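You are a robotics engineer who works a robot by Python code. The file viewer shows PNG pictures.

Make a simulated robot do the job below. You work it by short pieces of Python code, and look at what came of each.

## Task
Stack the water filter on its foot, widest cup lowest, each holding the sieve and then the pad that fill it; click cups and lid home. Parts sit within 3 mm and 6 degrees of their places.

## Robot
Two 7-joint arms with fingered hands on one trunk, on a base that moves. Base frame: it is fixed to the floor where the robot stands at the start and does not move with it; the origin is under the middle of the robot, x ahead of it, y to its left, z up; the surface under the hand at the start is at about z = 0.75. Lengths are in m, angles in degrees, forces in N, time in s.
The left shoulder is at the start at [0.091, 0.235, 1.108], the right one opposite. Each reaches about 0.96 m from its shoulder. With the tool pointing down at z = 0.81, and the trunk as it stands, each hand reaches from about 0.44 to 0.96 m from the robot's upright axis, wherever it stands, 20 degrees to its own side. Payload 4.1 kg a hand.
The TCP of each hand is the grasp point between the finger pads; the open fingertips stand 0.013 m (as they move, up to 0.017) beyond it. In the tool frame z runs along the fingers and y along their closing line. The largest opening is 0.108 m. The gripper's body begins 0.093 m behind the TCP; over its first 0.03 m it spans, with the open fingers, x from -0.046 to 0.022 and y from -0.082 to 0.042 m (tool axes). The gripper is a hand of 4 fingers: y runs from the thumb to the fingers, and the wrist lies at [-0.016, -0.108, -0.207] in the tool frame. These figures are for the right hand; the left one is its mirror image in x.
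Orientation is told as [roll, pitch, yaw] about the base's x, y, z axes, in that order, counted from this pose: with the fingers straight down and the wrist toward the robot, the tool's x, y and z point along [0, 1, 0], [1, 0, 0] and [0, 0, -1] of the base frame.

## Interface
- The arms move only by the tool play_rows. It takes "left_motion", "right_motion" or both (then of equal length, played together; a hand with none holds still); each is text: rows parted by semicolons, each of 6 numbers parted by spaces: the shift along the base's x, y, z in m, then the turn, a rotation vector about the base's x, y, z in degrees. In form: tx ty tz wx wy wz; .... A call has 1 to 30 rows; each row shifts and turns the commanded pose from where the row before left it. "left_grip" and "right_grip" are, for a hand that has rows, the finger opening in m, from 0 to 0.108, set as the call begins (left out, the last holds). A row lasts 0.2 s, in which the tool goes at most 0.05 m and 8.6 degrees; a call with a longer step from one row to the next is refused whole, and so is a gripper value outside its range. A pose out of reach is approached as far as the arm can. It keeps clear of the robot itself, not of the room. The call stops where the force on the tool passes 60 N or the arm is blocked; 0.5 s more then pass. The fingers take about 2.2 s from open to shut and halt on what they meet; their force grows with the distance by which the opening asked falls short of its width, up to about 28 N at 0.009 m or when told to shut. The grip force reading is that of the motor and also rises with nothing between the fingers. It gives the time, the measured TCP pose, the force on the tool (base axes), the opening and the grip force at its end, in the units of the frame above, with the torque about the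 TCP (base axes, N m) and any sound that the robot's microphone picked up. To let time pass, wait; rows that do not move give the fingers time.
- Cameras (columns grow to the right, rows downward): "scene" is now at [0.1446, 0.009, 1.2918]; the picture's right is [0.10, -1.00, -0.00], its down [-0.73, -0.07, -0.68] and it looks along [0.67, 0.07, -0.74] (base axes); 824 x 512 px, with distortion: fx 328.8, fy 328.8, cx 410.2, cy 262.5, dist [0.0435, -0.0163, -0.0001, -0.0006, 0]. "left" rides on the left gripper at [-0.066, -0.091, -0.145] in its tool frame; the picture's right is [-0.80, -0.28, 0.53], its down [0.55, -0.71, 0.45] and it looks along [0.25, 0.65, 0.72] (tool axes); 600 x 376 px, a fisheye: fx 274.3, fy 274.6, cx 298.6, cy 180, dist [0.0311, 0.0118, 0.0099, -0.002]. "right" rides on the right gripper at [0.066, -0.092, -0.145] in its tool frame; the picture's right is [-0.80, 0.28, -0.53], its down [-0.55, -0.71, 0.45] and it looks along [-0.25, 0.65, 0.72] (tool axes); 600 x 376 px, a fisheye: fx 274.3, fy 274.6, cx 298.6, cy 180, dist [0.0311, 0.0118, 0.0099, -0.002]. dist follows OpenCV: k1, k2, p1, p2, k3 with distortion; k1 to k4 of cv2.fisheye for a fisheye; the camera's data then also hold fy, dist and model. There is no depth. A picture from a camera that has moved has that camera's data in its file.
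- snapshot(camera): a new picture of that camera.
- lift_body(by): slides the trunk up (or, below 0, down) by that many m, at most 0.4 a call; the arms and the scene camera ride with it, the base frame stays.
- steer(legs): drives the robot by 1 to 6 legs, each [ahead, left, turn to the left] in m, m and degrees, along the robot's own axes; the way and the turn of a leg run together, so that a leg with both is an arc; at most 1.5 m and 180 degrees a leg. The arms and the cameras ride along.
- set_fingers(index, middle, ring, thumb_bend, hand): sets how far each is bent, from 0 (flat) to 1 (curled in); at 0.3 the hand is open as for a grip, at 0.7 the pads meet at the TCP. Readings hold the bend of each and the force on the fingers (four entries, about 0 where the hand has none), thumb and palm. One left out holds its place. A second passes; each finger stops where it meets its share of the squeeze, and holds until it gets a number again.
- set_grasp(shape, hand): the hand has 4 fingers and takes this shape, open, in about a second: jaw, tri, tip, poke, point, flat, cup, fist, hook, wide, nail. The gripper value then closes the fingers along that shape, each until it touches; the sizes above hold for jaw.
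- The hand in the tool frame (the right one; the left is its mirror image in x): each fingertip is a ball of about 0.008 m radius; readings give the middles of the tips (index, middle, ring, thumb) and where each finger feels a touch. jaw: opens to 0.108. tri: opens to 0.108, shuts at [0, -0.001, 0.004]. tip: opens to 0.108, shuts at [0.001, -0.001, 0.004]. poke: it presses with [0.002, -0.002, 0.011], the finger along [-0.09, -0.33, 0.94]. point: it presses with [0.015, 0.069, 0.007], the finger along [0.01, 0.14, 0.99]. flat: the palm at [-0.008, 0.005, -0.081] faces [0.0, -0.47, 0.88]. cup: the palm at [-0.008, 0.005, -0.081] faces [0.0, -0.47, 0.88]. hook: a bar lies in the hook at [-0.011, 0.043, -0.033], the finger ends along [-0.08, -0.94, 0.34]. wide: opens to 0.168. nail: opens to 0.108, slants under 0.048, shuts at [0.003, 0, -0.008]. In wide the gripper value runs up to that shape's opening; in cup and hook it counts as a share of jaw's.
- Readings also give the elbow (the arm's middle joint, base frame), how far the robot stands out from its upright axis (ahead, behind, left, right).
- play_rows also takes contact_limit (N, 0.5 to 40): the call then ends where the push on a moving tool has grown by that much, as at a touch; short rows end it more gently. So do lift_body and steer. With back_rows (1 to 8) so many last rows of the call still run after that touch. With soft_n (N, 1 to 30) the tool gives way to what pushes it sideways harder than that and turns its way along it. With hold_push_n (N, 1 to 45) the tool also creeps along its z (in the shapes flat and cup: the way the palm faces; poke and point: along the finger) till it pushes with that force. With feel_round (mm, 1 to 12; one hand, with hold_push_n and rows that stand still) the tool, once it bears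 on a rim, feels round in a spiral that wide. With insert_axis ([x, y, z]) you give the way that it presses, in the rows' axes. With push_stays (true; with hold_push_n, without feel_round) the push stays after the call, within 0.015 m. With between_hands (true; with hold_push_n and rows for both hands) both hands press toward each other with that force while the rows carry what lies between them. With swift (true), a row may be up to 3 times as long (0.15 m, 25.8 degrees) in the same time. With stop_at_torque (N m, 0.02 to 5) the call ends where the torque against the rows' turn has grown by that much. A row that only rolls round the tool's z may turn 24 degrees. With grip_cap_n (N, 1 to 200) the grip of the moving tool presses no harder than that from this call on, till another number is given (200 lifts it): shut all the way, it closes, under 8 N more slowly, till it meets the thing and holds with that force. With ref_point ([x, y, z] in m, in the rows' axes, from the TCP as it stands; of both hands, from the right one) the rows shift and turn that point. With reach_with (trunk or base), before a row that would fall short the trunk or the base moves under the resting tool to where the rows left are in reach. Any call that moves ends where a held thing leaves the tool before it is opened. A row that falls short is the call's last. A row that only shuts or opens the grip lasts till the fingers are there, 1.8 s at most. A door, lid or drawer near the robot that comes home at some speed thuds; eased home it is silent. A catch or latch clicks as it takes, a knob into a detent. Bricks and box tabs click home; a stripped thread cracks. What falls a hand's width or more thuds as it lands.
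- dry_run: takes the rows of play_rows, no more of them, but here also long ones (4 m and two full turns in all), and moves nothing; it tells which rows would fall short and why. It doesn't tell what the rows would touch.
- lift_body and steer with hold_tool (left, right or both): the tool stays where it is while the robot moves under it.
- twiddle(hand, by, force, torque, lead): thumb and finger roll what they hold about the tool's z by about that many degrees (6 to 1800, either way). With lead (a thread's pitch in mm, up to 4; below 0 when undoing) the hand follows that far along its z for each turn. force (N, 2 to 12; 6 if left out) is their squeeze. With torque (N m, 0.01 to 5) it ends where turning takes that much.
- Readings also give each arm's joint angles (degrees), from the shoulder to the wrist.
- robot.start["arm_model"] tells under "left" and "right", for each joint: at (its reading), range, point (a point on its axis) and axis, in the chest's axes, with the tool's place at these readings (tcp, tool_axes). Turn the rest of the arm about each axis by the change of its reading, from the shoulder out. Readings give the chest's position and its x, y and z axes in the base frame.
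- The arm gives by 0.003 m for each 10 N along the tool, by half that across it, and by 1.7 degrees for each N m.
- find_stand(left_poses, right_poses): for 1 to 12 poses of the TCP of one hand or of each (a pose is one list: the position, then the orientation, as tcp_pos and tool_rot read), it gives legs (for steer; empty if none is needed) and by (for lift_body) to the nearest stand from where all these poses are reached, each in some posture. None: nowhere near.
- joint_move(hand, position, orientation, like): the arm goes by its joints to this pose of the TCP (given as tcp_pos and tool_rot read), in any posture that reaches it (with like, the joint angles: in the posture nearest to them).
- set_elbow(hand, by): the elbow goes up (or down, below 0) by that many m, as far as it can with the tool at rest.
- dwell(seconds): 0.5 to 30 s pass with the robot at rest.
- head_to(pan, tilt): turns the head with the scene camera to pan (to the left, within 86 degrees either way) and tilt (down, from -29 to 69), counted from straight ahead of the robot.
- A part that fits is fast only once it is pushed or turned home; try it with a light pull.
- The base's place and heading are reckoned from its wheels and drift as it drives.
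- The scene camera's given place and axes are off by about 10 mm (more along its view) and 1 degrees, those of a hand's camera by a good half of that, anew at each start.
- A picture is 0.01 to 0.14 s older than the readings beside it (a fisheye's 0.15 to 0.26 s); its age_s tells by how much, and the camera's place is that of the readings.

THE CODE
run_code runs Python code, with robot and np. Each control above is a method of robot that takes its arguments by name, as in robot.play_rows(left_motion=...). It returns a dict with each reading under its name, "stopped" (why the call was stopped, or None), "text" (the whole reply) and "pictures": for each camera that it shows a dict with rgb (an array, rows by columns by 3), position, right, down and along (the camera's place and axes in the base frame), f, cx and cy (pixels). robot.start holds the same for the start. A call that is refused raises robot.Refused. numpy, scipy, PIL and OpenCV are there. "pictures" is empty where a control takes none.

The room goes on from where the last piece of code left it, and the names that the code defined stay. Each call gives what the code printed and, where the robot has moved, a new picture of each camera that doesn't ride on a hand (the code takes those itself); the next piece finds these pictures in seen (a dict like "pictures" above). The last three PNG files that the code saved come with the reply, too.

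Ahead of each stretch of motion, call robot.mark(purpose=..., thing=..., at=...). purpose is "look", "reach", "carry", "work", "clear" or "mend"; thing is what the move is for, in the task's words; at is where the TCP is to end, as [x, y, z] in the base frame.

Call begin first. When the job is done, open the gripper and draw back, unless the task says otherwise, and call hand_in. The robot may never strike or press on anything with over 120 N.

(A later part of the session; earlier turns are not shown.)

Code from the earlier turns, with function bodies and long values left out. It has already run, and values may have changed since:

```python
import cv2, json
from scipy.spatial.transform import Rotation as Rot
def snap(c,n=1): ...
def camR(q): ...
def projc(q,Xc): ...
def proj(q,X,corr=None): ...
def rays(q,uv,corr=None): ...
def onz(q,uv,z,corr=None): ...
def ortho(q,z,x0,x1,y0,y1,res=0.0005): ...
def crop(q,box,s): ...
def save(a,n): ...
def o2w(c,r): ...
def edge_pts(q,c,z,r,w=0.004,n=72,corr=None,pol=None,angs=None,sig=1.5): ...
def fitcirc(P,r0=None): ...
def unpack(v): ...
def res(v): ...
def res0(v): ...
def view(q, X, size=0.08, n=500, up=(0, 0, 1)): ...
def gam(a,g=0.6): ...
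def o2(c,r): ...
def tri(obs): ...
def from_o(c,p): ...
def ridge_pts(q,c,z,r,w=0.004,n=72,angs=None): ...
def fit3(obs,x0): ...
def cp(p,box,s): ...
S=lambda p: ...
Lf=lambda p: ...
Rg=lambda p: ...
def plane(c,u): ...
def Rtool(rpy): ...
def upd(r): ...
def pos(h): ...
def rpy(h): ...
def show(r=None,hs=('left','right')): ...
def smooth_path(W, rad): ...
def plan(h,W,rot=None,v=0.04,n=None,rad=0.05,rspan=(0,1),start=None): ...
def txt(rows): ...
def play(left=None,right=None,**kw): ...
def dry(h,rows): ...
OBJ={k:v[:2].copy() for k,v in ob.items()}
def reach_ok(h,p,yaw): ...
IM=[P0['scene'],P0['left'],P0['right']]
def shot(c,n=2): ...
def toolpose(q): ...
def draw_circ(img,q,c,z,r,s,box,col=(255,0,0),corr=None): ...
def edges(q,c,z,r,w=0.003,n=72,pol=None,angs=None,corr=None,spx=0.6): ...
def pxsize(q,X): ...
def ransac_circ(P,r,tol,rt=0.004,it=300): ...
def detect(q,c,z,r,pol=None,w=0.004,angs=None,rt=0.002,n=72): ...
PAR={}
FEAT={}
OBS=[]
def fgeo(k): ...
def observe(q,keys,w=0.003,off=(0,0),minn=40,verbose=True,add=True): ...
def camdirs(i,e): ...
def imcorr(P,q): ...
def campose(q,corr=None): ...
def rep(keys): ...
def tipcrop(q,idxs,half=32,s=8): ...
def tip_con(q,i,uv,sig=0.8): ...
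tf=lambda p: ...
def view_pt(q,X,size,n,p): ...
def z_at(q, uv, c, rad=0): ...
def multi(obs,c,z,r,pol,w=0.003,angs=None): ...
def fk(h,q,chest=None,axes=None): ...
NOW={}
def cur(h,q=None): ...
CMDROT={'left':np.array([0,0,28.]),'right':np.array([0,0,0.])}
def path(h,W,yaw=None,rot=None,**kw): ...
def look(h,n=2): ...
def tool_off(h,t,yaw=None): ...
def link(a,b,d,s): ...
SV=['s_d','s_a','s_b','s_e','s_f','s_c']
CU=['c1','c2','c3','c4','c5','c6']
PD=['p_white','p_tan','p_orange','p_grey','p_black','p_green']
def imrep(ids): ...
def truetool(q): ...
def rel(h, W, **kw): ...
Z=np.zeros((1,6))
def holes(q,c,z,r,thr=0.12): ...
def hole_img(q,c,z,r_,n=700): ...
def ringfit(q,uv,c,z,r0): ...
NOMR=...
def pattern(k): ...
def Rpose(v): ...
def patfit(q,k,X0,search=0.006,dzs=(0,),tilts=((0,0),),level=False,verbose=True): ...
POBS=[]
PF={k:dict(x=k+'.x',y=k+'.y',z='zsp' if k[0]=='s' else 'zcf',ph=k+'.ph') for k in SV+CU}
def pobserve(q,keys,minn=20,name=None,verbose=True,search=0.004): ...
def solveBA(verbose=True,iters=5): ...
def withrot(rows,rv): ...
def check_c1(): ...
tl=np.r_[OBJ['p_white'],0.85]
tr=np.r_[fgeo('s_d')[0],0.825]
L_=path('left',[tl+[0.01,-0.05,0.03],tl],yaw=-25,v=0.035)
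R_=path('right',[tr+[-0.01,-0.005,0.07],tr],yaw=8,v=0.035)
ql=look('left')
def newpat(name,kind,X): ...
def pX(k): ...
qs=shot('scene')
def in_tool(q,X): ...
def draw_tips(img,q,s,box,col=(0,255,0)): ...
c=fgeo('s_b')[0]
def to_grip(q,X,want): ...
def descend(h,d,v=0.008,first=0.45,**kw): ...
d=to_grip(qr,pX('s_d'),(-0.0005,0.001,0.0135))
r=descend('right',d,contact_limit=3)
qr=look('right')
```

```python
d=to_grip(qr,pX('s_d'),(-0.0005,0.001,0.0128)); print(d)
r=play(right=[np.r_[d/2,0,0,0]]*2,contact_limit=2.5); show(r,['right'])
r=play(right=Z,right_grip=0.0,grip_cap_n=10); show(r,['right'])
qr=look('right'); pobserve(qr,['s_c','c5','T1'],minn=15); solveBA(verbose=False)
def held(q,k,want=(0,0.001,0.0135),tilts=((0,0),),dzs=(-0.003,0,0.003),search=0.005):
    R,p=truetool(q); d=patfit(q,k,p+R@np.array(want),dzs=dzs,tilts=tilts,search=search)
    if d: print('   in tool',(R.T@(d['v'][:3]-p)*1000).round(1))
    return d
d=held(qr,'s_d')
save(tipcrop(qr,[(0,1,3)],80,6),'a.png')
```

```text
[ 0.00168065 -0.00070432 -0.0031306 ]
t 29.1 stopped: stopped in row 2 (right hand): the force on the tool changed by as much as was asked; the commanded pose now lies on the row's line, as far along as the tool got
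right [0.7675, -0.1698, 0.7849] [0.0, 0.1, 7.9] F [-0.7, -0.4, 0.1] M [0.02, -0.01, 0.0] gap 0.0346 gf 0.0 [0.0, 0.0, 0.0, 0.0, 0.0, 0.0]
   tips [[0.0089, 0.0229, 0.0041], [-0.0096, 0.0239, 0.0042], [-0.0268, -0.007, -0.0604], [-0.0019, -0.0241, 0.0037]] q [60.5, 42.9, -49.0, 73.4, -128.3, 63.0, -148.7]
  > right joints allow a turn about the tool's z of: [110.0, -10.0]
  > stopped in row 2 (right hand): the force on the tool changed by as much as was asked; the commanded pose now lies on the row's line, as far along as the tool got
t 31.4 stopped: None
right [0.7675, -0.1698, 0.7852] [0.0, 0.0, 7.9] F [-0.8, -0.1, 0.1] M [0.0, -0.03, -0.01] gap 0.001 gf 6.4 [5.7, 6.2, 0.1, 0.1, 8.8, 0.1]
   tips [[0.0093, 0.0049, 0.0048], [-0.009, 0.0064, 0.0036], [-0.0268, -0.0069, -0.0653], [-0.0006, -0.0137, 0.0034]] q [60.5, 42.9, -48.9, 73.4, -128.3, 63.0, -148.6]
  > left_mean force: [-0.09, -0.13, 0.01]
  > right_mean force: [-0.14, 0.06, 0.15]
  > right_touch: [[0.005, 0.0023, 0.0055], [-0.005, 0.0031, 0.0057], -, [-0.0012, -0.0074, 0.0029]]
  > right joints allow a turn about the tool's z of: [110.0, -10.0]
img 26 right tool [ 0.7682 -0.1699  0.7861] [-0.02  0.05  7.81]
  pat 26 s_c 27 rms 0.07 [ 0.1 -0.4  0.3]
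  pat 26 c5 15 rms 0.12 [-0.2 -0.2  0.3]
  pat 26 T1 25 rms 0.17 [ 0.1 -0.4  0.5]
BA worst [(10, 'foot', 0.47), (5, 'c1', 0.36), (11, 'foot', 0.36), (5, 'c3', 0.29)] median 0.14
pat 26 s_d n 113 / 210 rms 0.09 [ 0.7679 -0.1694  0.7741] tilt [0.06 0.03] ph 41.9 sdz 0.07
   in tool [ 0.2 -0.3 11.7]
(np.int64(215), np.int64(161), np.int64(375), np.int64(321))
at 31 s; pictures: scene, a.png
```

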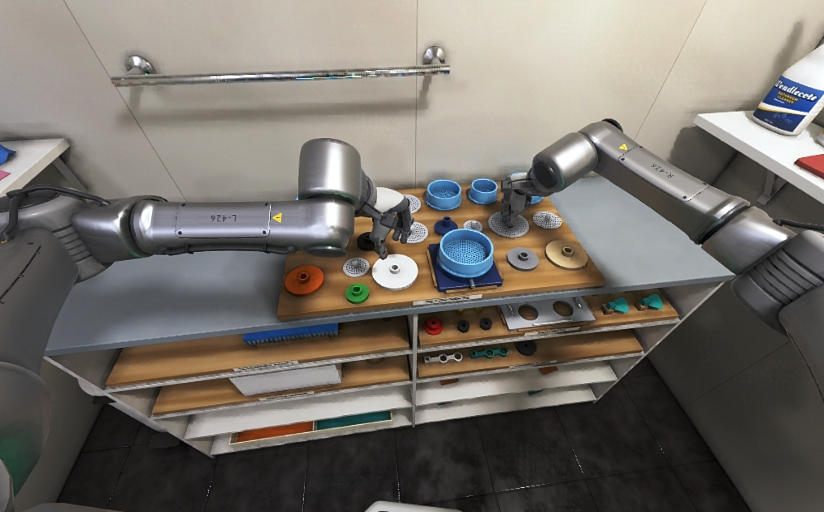

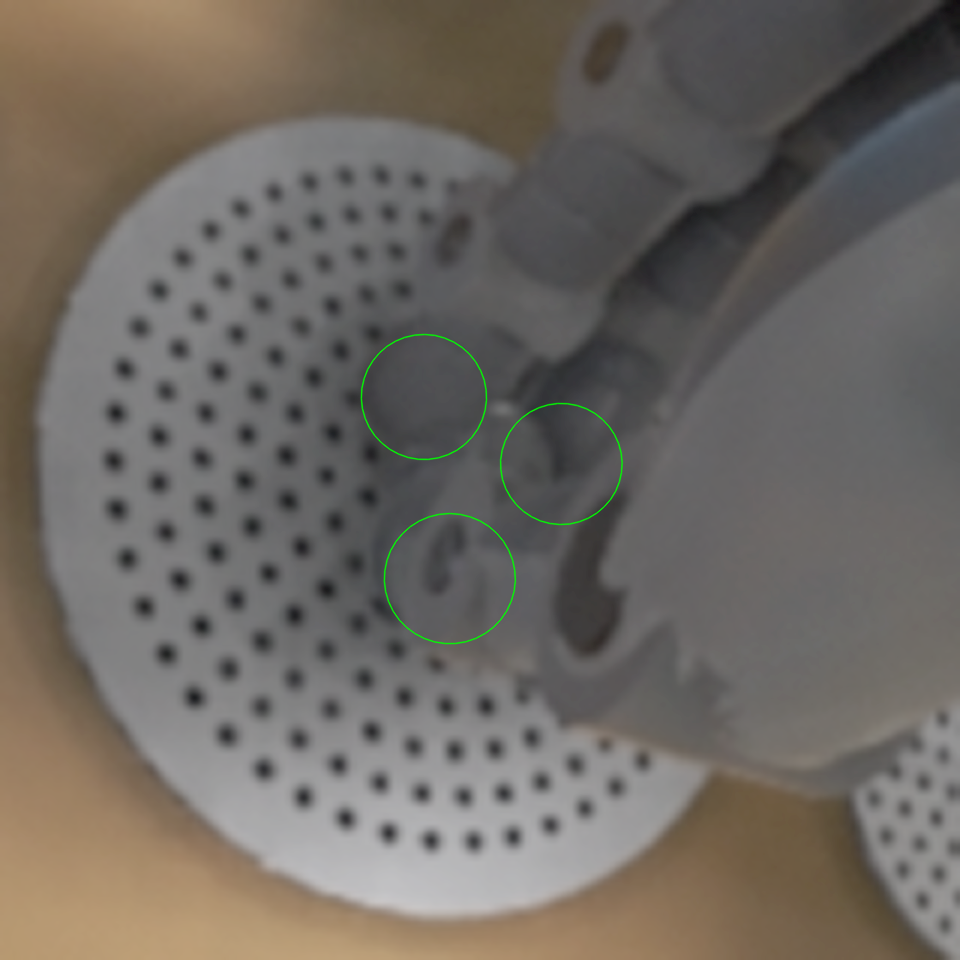

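```python
def carry(h,tgt,yaw,zc=None,lift=(0,0),v=0.04,rad=0.045,**kw):
    p=NOW[h][0]; zc=zc or tgt[2]+0.02
    rows=path(h,[[p[0]+lift[0],p[1]+lift[1],zc],[tgt[0],tgt[1],zc],tgt],yaw=yaw,v=v,rad=rad,rspan=(0.1,0.9))
    return play(**{h:rows},**kw)
c=pX('T1')
robot.mark(purpose="carry",thing="widest sieve",at=[c[0],c[1],0.82])
r=carry('right',np.r_[c[:2],0.858],10,zc=0.878); show(r,['right'])
qr=look('right'); ql=look('left')
save(crop(qr,(0,0,450,376),3),'a.png'); save(crop(ql,(250,0,600,250),3),'b.png')
```

```text
t 33.9 stopped: None
right [0.616, -0.0581, 0.8583] [0.0, 0.1, 9.9] F [-0.4, -0.2, -0.5] M [0.02, 0.0, -0.02] gap 0.0016 gf 9.7 [3.9, 6.6, 0.0, 0.0, 8.8, 0.1]
   tips [[0.0089, 0.005, 0.004], [-0.0106, 0.0065, 0.0036], [-0.0267, -0.004, -0.0709], [0.0014, -0.0113, 0.0035]] q [65.4, 42.8, -51.3, 105.8, -131.9, 85.4, -122.2]
  > right_touch: [[0.0042, 0.0023, 0.0043], [-0.0068, 0.0028, 0.0043], -, [-0.0014, -0.0061, 0.0036]]
  > right joints allow a turn about the tool's z of: [310.0, -40.0]
img 27 right tool [ 0.616  -0.0573  0.8595] [0.11 0.13 9.71]
img 28 left tool [0.5857 0.0872 0.8474] [  0.2    0.2  -24.85]
at 34 s; pictures: scene, a.png, b.png
```

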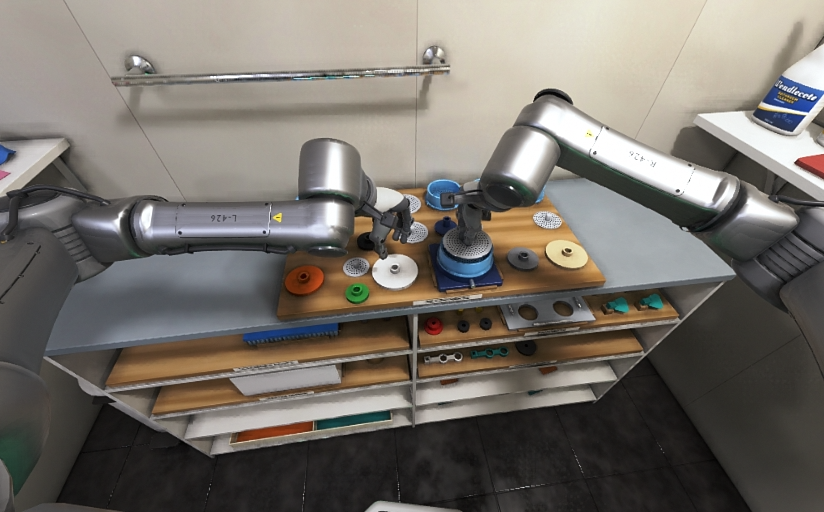

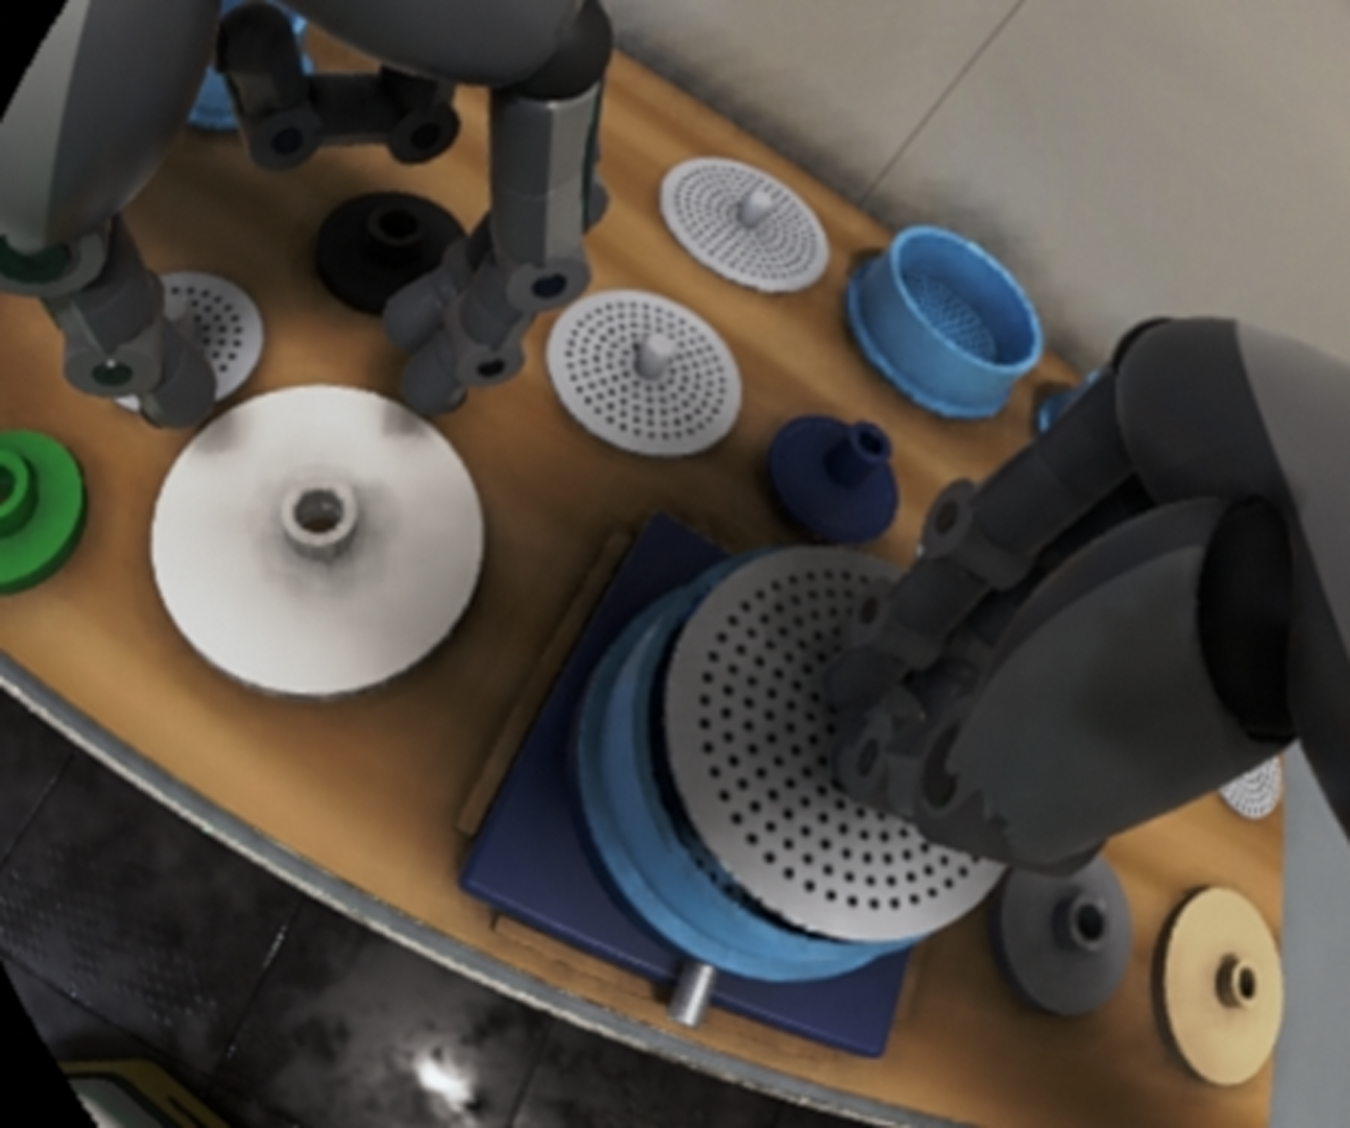

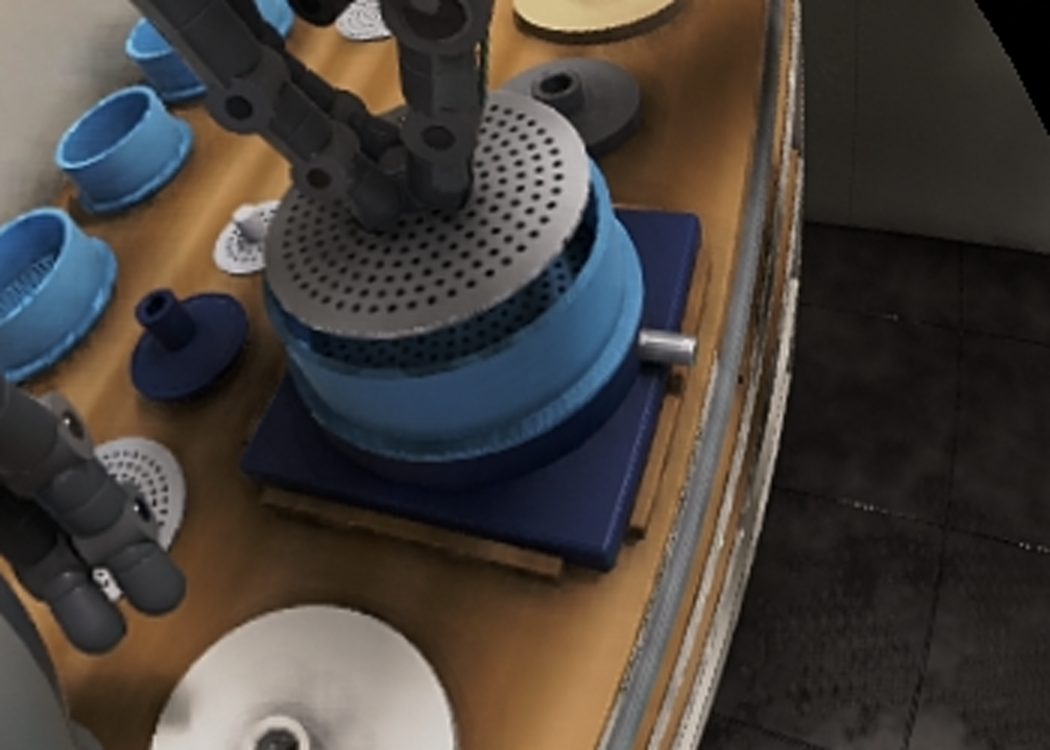

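```python
PAR['zp']=0.779; PAR['zh']=0.7885; PAR['rh']=0.007
for k in PD:
    PAR.update({k+'.x':OBJ[k][0],k+'.y':OBJ[k][1],k+'.r':NOMR[k]})
    FEAT[k]=dict(x=k+'.x',y=k+'.y',z='zp',r=k+'.r',pol=None,t='p',far=True,frac=0.6,sg=1.0)
    FEAT[k+'_h']=dict(x=k+'.x',y=k+'.y',z='zh',r='rh',pol=[1,1,1],t='h',sg=2.0)
for a,b in zip(PD[:-1],PD[1:]): link(a+'.r',b+'.r',0.005,0.0001)
LIVE=set(SV+CU+PD+['T1'])-{'c1','s_d'}
def observe(q,keys,w=0.003,off=(0,0),minn=40,verbose=True,add=True,maxd=0.004,maxr=0.0016):
    out=[]
    for k in keys:
        f=FEAT[k]; c,z,r=fgeo(k); uv=proj(q,[*c,z])[0]; H,W=q['img'].shape[:2]
        if not(-20<uv[0]<W+20 and -20<uv[1]<H+20): continue
        angs=None
        if f.get('far') or f.get('near'):
            a0=np.degrees(np.arctan2(c[1]-q['position'][1],c[0]-q['position'][0]))+(180 if f.get('near') else 0); angs=a0+np.linspace(-95,95,48)
        d=detect(q,c+off,z,r,f['pol'],min(w,0.3*r+0.0005),angs=angs)
        good=d is not None and d['n']>=minn*f.get('frac',1) and d['res']<0.25 and np.linalg.norm(d['c']-c)<maxd and abs(d['r']-r)<maxr
        if verbose: print(q['id'],q['cam'],k,None if d is None else (d['n'],round(float(d['res']),2),((d['c']-c)*1000).round(1),round(float(d['r']-r)*1000,1)),'' if good else 'REJ')
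        OBS[:]=[o for o in OBS if not(o[0]==q['id'] and o[1]==k)]
        if good and add: OBS.append((q['id'],k,d['e'])); out.append(k)
    return out
def prune(th=0.6):
    bad=[]
    for i,k,e in OBS:
        q=IM[i]; c,z,r=fgeo(k); P=onz(q,e,z)[:,:2]; d=(np.linalg.norm(P-c,axis=1)-r)/pxsize(q,[*c,z])-PAR[f"b.{q['cam']}.{FEAT[k]['t']}"]
        if np.sqrt((d**2).mean())>th*1.5: bad.append((i,k))
    OBS[:]=[o for o in OBS if (o[0],o[1]) not in bad]
    if bad: print('pruned',bad)
    return bad
def register(*qs,skip=(),extra=(),verbose=False):
    live=[k for k in LIVE if k not in skip]
    for q in qs:
        if q['cam']!='scene': pobserve(q,[k for k in live if k in PF],minn=22,verbose=verbose)
        ks=[k for k in live if k in FEAT]+[k+'_h' for k in live if k in PD and q['cam']!='scene']+list(extra)
        got=observe(q,ks,minn=38,verbose=verbose); print(q['id'],q['cam'],'refs',got,[o[1] for o in POBS if o[0]==q['id']])
    solveBA(verbose=False,iters=4)
    if prune(): solveBA(verbose=False,iters=3)
for i in (0,1,2,3,9,22,23): 
    got=observe(IM[i],PD+([k+'_h' for k in PD] if i else []),minn=38,verbose=False); print(i,got)
register(qr,ql); rep(PD+['p_white_h'])
observe(qr,['T1'],minn=18); observe(ql,['T1'],minn=18); solveBA(); print(pX('T1'))
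d=held(qr,'s_d'); d2=patfit(ql,'s_d',d['v'][:3])
```

```text
0 ['p_white', 'p_tan', 'p_orange', 'p_grey', 'p_black', 'p_green']
1 ['p_white', 'p_orange', 'p_grey', 'p_black', 'p_green', 'p_white_h', 'p_orange_h', 'p_grey_h', 'p_black_h', 'p_green_h']
2 ['p_tan', 'p_grey', 'p_black', 'p_tan_h', 'p_grey_h', 'p_black_h']
3 ['p_black', 'p_black_h']
9 ['p_tan', 'p_grey', 'p_black', 'p_tan_h', 'p_grey_h', 'p_black_h']
22 ['p_white', 'p_grey', 'p_green', 'p_white_h', 'p_grey_h', 'p_green_h']
23 []
27 right refs ['p_tan', 'p_grey', 's_a', 's_f', 's_b', 'c3', 'p_white', 'p_black', 'p_tan_h', 'p_grey_h', 'p_white_h', 'p_black_h'] ['s_a', 's_b']
28 left refs ['c6', 'c5', 'p_grey', 'p_green', 's_f', 'T1', 's_b', 'c4', 'c3', 'p_white', 's_c', 'p_grey_h', 'p_green_h', 'p_white_h'] ['s_f', 'T1', 's_b']
BA worst [(28, 'T1', 0.64), (3, 'p_black_h', 0.55), (28, 'p_grey', 0.48), (10, 'foot', 0.47)] median 0.15
p_white [0.5861 0.084 ] z 0.7786 r 0.0481 sd [0.5, 0.4, 0.7]
p_tan [ 0.6712 -0.2819] z 0.7786 r 0.0431 sd [0.7, 0.5, 0.7]
p_orange [0.544  0.2646] z 0.7786 r 0.0381 sd [0.6, 0.5, 0.7]
p_grey [ 0.6492 -0.1869] z 0.7786 r 0.0330 sd [0.6, 0.4, 0.7]
p_black [0.6734 0.1554] z 0.7786 r 0.0280 sd [0.5, 0.4, 0.7]
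p_green [0.5212 0.1508] z 0.7786 r 0.0230 sd [0.5, 0.5, 0.7]
p_white_h [0.5861 0.084 ] z 0.7880 r 0.0070 sd [0.5, 0.4, 0.7]
27 right T1 (37, 0.17, array([ 1., -1.]), 0.7) 
28 left T1 (43, 0.21, array([ 0.8, -0.6]), 0.5) 
scene [  3.1  10.1 -11.6] [ 0.59 -0.12  0.09] sd [1.3 1.1 0.9] [0.09 0.1  0.08]
left [-0.9  1.1  2.3] [-0.39 -0.36 -0.42] sd [0.4 0.4 0.7] [0.06 0.05 0.07]
right [ 1.1 -1.7  2.7] [-0.2   0.22 -0.65] sd [0.4 0.4 0.7] [0.07 0.06 0.07]
BA worst [(27, 'T1', 1.13), (28, 'T1', 0.65), (3, 'p_black_h', 0.53), (28, 'p_grey', 0.48)] median 0.14
[ 0.61837979 -0.05898059  0.80403666]
pat 27 s_d n 111 / 210 rms 0.09 [ 0.6164 -0.0594  0.8471] tilt [-1.33  1.59] ph 38.9 sdz 0.07
   in tool [-0.7 -0.1 12.2]
pat 28 s_d n 131 / 210 rms 0.09 [ 0.6167 -0.0588  0.8464] tilt [-1.4  1.5] ph 39.0 sdz 0.07
at 34 s; pictures: none, as the robot has not moved
```

```python
OBS[:]=[o for o in OBS if not(o[0] in (27,28) and o[1]=='T1')]
STACK={'top':'T1'}
def adjust(h,X,dvec,rv=(0,0,0),v=0.005,first=0.6,**kw):
    rows=withrot(rel(h,[[dvec[0],dvec[1],dvec[2]*first],dvec],v=v,rad=0.004),np.array(rv,float))
    CMDROT[h]=(Rot.from_rotvec(rv,degrees=True)*Rot.from_euler('xyz',CMDROT[h],degrees=True)).as_euler('xyz',degrees=True)
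    if np.any(np.array(rv)!=0): kw['ref_point']=[float(x) for x in np.array(X)-NOW[h][0]]
    return play(**{h:rows},**kw)
X=(d['v'][:3]+d2['v'][:3])/2; c=pX('T1')
r=adjust('right',X,np.r_[c[:2]-X[:2],-0.0095],rv=(1.35,-1.55,0)); show(r,['right'])
qr=look('right'); ql=look('left'); register(qr,ql,skip=['T1'])
d=held(qr,'s_d'); d2=patfit(ql,'s_d',d['v'][:3]); print(pX('T1'))
```

```text
t 34.8 stopped: None
right [0.619, -0.0589, 0.8503] [1.3, -1.7, 10.0] F [-0.1, -0.2, 0.1] M [0.01, -0.01, -0.02] gap 0.0016 gf 9.8 [3.9, 6.6, 0.0, 0.1, 8.8, 0.1]
   tips [[0.0089, 0.005, 0.004], [-0.0106, 0.0065, 0.0036], [-0.0267, -0.004, -0.0709], [0.0014, -0.0113, 0.0035]] q [63.8, 43.4, -51.4, 106.9, -133.8, 83.0, -121.4]
  > right_touch: [[0.0044, 0.0012, 0.0038], [-0.007, 0.0028, 0.0039], -, [-0.0017, -0.0065, 0.0042]]
  > right joints allow a turn about the tool's z of: [310.0, -40.0]
img 29 right tool [ 0.6189 -0.0587  0.8499] [ 1.12 -1.68  9.69]
img 30 left tool [0.5856 0.0873 0.8475] [  0.2    0.19 -24.84]
29 right refs ['p_tan', 'p_grey', 's_a', 's_f', 's_b', 'c3', 'p_white', 'p_black', 'p_tan_h', 'p_grey_h', 'p_white_h', 'p_black_h'] ['s_a', 's_b']
30 left refs ['c6', 'c5', 'p_grey', 'p_green', 's_f', 's_b', 'c4', 'p_white', 's_c', 'p_grey_h', 'p_green_h', 'p_white_h'] ['s_f', 's_b']
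BA worst [(3, 'p_black_h', 0.53), (28, 'p_grey', 0.49), (10, 'foot', 0.47), (30, 'p_grey', 0.43)] median 0.15
pat 29 s_d n 111 / 210 rms 0.08 [ 0.6188 -0.0597  0.837 ] tilt [0.04 0.1 ] ph 39.0 sdz 0.07
   in tool [-0.7 -0.1 12.3]
pat 30 s_d n 128 / 210 rms 0.08 [ 0.6191 -0.0593  0.837 ] tilt [ 0.06 -0.  ] ph 39.1 sdz 0.08
[ 0.61835492 -0.05897006  0.8040187 ]
at 35 s; pictures: scene
```

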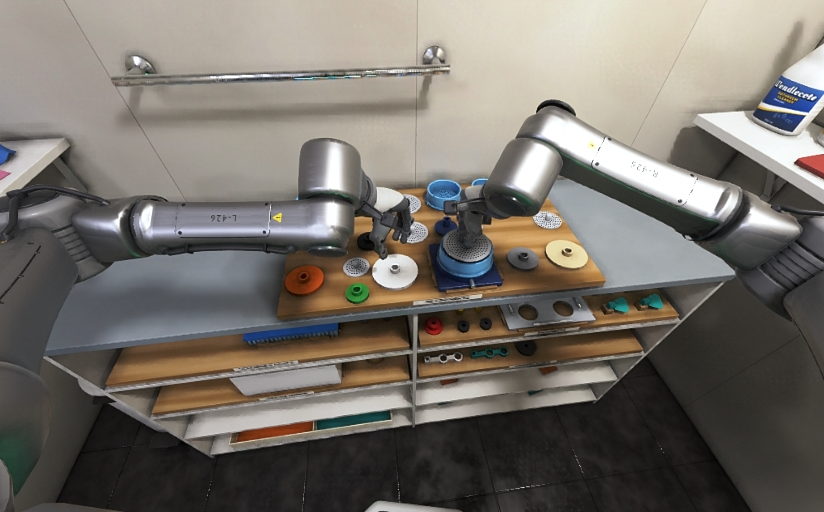

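```python
def sink(h,dxy,dz,limit=3,step=0.005):
    rows=[[dxy[0],dxy[1],-0.0015,0,0,0]]; rem=-dz-0.0015; n=max(1,int(np.ceil(rem/step)))
    rows+=[[0,0,-rem/n,0,0,0]]*n
    return play(**{h:rows},contact_limit=limit)
r=sink('right',(-0.0006,0.0005),-0.0315); show(r,['right'])
qr=look('right'); ql=look('left'); register(qr,ql,skip=['T1'])
d=held(qr,'s_d'); print(pX('T1'))
save(crop(qr,(100,120,450,376),3),'a.png'); save(crop(ql,(250,0,600,250),3),'b.png')
```

```text
t 37.0 stopped: stopped in row 7 (right hand): the force on the tool changed by as much as was asked; the commanded pose now lies on the row's line, as far along as the tool got
right [0.6167, -0.0564, 0.8191] [1.3, -1.6, 10.0] F [1.5, 0.2, -0.1] M [-0.01, -0.02, 0.02] gap 0.0016 gf 10.4 [3.1, 6.9, 0.1, 0.1, 8.8, 0.0]
   tips [[0.01, 0.0032, 0.0036], [-0.0106, 0.0065, 0.0036], [-0.0267, -0.004, -0.0709], [0.0014, -0.0113, 0.0035]] q [61.0, 42.4, -52.6, 106.5, -137.0, 81.1, -121.0]
  > right_touch: [[0.0045, 0.0014, 0.0046], [-0.0079, 0.003, 0.004], -, [0.0005, -0.0072, 0.0041]]
  > right joints allow a turn about the tool's z of: [310.0, -40.0]
  > stopped in row 7 (right hand): the force on the tool changed by as much as was asked; the commanded pose now lies on the row's line, as far along as the tool got
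img 31 right tool [ 0.6181 -0.0567  0.8201] [ 1.18 -1.6   9.83]
img 32 left tool [0.5856 0.0871 0.8474] [  0.2    0.2  -24.85]
31 right refs ['p_tan', 'p_grey', 's_a', 's_f', 's_b', 'p_white', 'p_black', 'p_tan_h', 'p_grey_h', 'p_white_h'] ['s_a', 's_f', 's_b']
32 left refs ['c6', 'p_grey', 'p_green', 's_f', 's_b', 'c3', 'p_white', 's_c', 'p_grey_h', 'p_green_h', 'p_white_h'] ['s_f', 's_b']
BA worst [(3, 'p_black_h', 0.54), (28, 'p_grey', 0.5), (10, 'foot', 0.47), (27, 'p_black_h', 0.43)] median 0.15
pat 31 s_d n 99 / 210 rms 0.13 [ 0.6177 -0.0582  0.8072] tilt [0.11 0.11] ph 38.8 sdz 0.08
   in tool [-0.8 -0.3 12.2]
[ 0.61833068 -0.05895134  0.80404679]
at 37 s; pictures: scene, a.png, b.png
```

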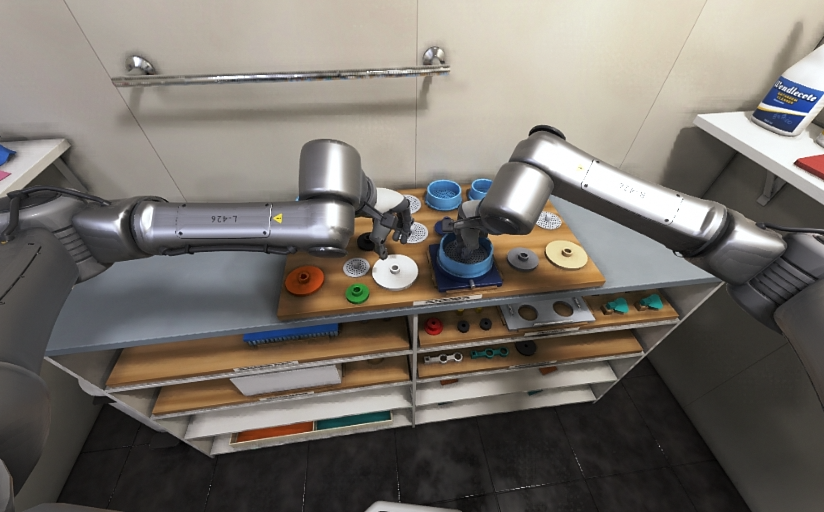

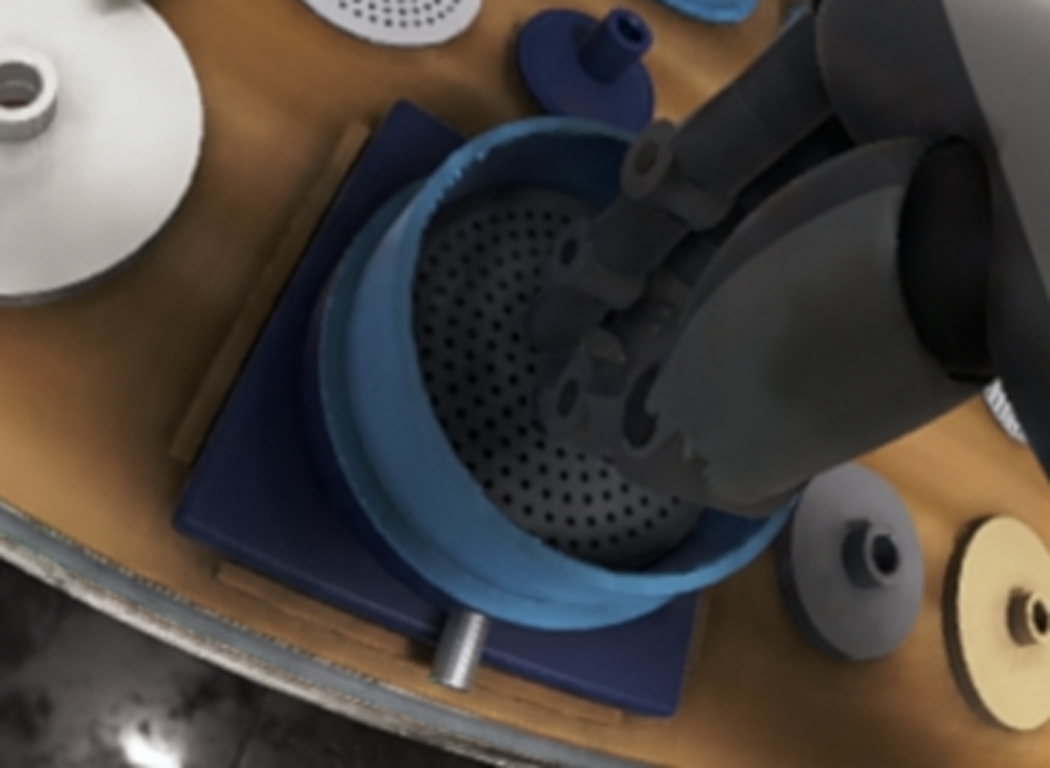

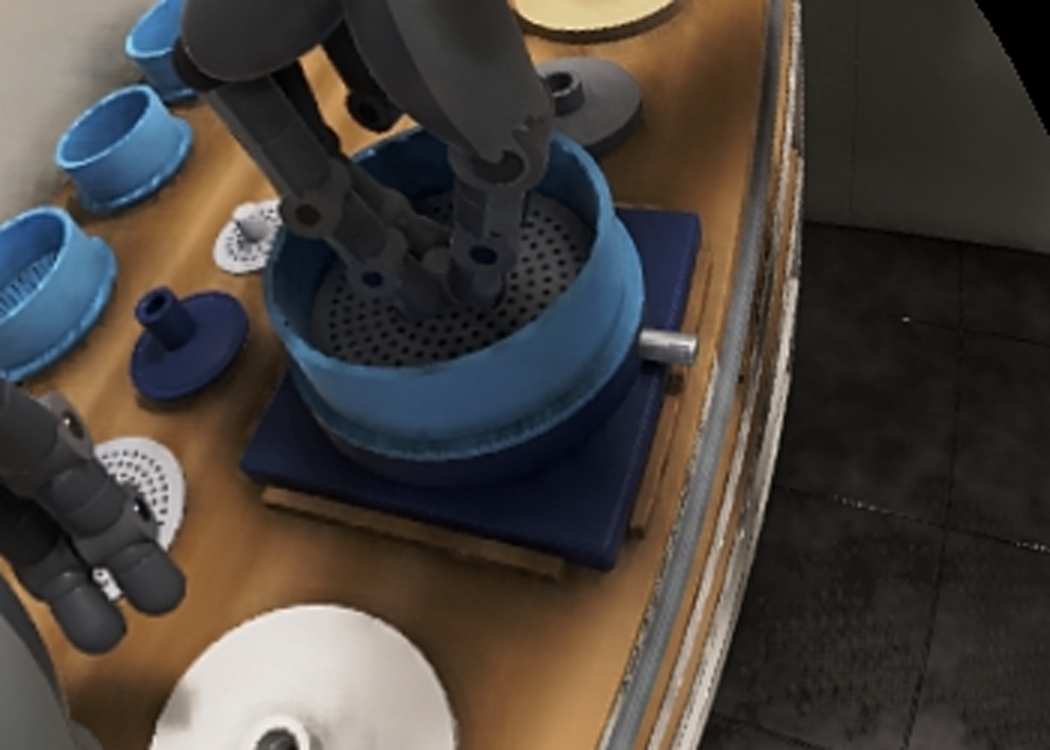

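```python
robot.mark(purpose="clear",thing="widest sieve",at=[0.618,-0.058,0.86])
r=play(right=Z,right_grip=0.022); show(r,['right'])
def padX(k): return np.array([PAR[k+'.x'],PAR[k+'.y'],PAR['zp']])
dl=to_grip(ql,padX('p_white'),(0.0005,0,0.018)); print(dl)
r=play(right=rel('right',[[0,0,0.035]],v=0.015)); cur('right')
robot.mark(purpose="reach",thing="white pad",at=[0.586,0.084,0.79])
tr=np.r_[fgeo('c2')[0],0.835]; p=NOW['right'][0]
R_=path('right',[p+[0.03,-0.02,0.025],tr+[-0.01,0.005,0.04],tr],yaw=-10,v=0.04,rad=0.04)
L_=rel('left',[[dl[0],dl[1],dl[2]*0.5],dl],n=len(R_))
r=play(left=L_,right=R_,right_grip=0.108); show(r)
ql=look('left'); qr=look('right'); register(ql,qr,skip=['T1'])
print(in_tool(ql,padX('p_white')),in_tool(qr,pX('c2')))
save(tipcrop(ql,[(0,1,3)],80,6),'a.png'); save(crop(qr,(0,60,450,376),3),'b.png')
```

```text
t 38.7 stopped: None
right [0.6175, -0.0584, 0.8188] [1.3, -1.6, 10.0] F [0.4, 0.0, 2.8] M [0.02, 0.06, 0.02] gap 0.0288 gf 0.0 [0.0, 0.0, 0.0, 0.1, 2.8, 0.0]
   tips [[0.0089, 0.0186, 0.0037], [-0.0085, 0.0185, 0.004], [-0.0277, -0.007, -0.0604], [-0.0021, -0.025, 0.0033]] q [61.0, 42.5, -52.6, 106.5, -136.9, 81.0, -121.0]
  > left_mean force: [-0.11, -0.16, 0.06]
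  > right_mean force: [0.32, -0.12, 1.29]
  > right_touch: [-, -, -, [0.0018, -0.0293, 0.0128]]
  > right joints allow a turn about the tool's z of: [310.0, -40.0]
[-0.00026025 -0.00469629 -0.05108897]
t 43.4 stopped: None
left [0.5871, 0.0832, 0.7997] [0.1, 0.0, -25.0] F [0.6, 0.4, 0.1] M [0.01, -0.02, 0.01] gap 0.0393 gf 0.0 [0.1, 0.0, 0.0, 0.1, 0.1, 0.0]
   tips [[-0.0089, 0.0269, 0.0036], [0.0092, 0.0277, 0.0038], [0.027, -0.0068, -0.0603], [0.0019, -0.0279, 0.0036]] q [56.0, 49.7, -68.5, 125.7, 35.7, -72.5, 64.8]
right [0.8973, -0.2195, 0.8339] [-0.1, -0.1, -9.6] F [-0.3, 0.6, 1.2] M [-0.01, 0.02, 0.04] gap 0.1053 gf 0.0 [0.1, 0.1, 0.0, 0.0, 0.0, 0.0]
   tips [[0.0102, 0.0595, 0.0039], [-0.0092, 0.0608, 0.0038], [-0.0277, -0.007, -0.0604], [-0.0073, -0.0614, 0.0024]] q [76.0, 29.9, -47.9, 29.8, -128.4, 57.9, -155.4]
  > left joints allow a turn about the tool's z of: [230.0, -100.0]
  > right joints allow a turn about the tool's z of: [30.0, -10.0]
img 33 left tool [0.5859 0.0844 0.7981] [  0.27   0.21 -24.86]
img 34 right tool [ 0.8975 -0.2202  0.8345] [-0.14 -0.1  -9.76]
33 left refs ['c6', 'c5', 's_f', 'p_white', 's_c', 'p_white_h'] ['s_f']
34 right refs ['c5', 'c2'] ['c5', 'c2', 'c3']
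BA worst [(3, 'p_black_h', 0.55), (28, 'p_grey', 0.5), (10, 'foot', 0.47), (27, 'p_black_h', 0.43)] median 0.15
[2.79117459e-05 2.46086059e-04 1.87164711e-02] [-0.0011018  -0.00082339  0.05320441]
(np.int64(217), np.int64(145), np.int64(377), np.int64(305))
at 43 s; pictures: scene, a.png, b.png
```

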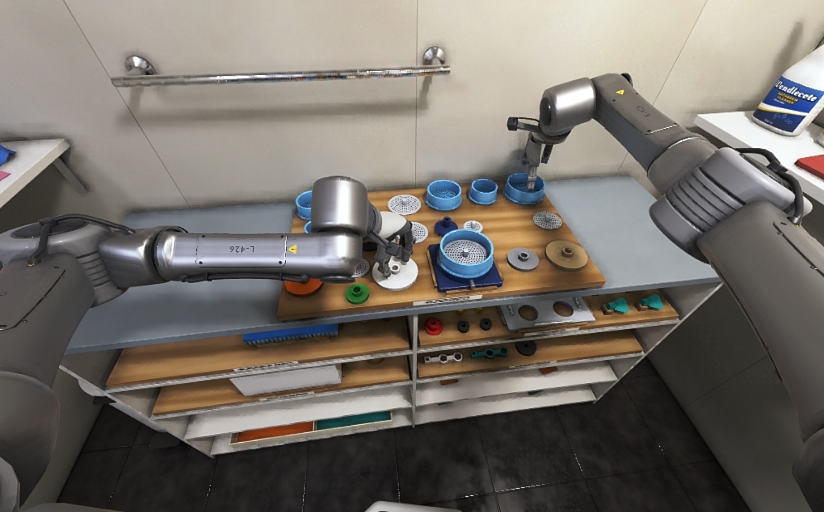

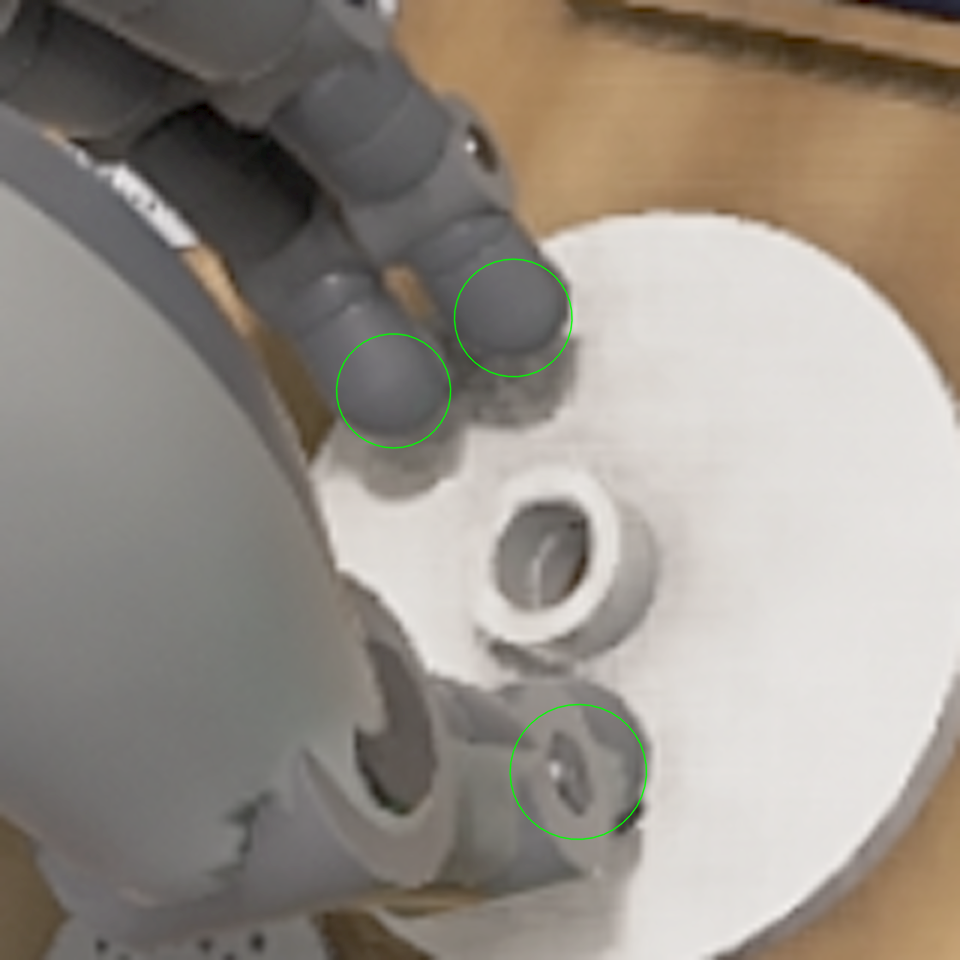

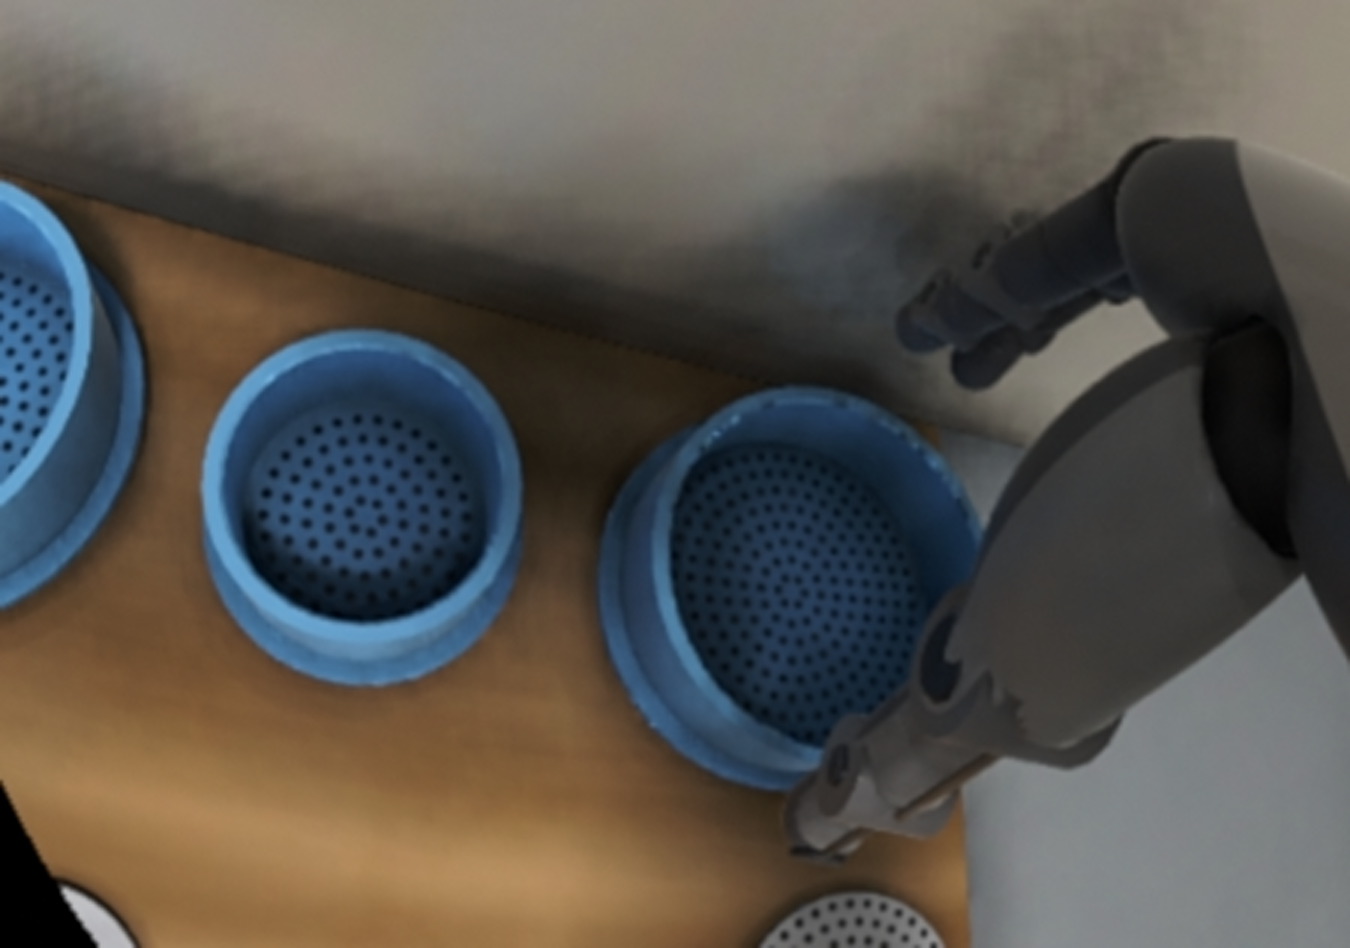

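```python
d=to_grip(ql,padX('p_white'),(0.0005,0,0.0125)); print(d)
r=play(left=[np.r_[d/3,0,0,0]]*3,contact_limit=3); show(r,['left'])
r=play(left=Z,left_grip=0.0,grip_cap_n=12); show(r,['left'])
LIVE.discard('p_white')
ql=look('left'); qs=shot('scene')
save(tipcrop(ql,[(0,1,3)],100,5),'a.png')
```

```text
[ 1.38263013e-05 -5.04039535e-04 -6.21881751e-03]
t 44.5 stopped: None
left [0.5882, 0.0826, 0.7924] [0.1, 0.0, -25.0] F [0.5, 0.0, 1.0] M [-0.04, 0.01, -0.03] gap 0.0393 gf 0.0 [0.0, 0.1, 0.0, 0.0, 0.1, 0.2]
   tips [[-0.0089, 0.0269, 0.0036], [0.0092, 0.0277, 0.0038], [0.027, -0.0068, -0.0603], [0.0019, -0.0279, 0.0036]] q [55.4, 49.3, -68.8, 125.1, 34.9, -72.0, 64.7]
  > left joints allow a turn about the tool's z of: [230.0, -100.0]
t 46.4 stopped: None
left [0.5871, 0.0835, 0.7935] [0.2, 0.0, -25.0] F [-1.0, 0.1, 1.9] M [0.02, 0.0, -0.01] gap 0.0111 gf 8.5 [2.5, 5.3, 0.0, 0.0, 7.5, 0.0]
   tips [[-0.0083, 0.011, 0.0034], [0.0087, 0.0117, 0.005], [0.0263, -0.0073, -0.0636], [-0.0004, -0.0173, 0.0027]] q [55.5, 49.4, -68.8, 125.2, 35.0, -72.1, 64.6]
  > left_mean force: [0.1, -0.01, 0.43]
  > left_touch: [[-0.0062, 0.0056, 0.0046], [0.0075, 0.0067, 0.0056], -, [0.0021, -0.0123, 0.0049]]
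  > right_mean force: [-0.04, -0.05, -0.23]
  > left joints allow a turn about the tool's z of: [230.0, -100.0]
img 35 left tool [0.5867 0.0839 0.791 ] [  0.28   0.23 -24.85]
(np.int64(202), np.int64(133), np.int64(402), np.int64(333))
at 46 s; pictures: scene, a.png
```

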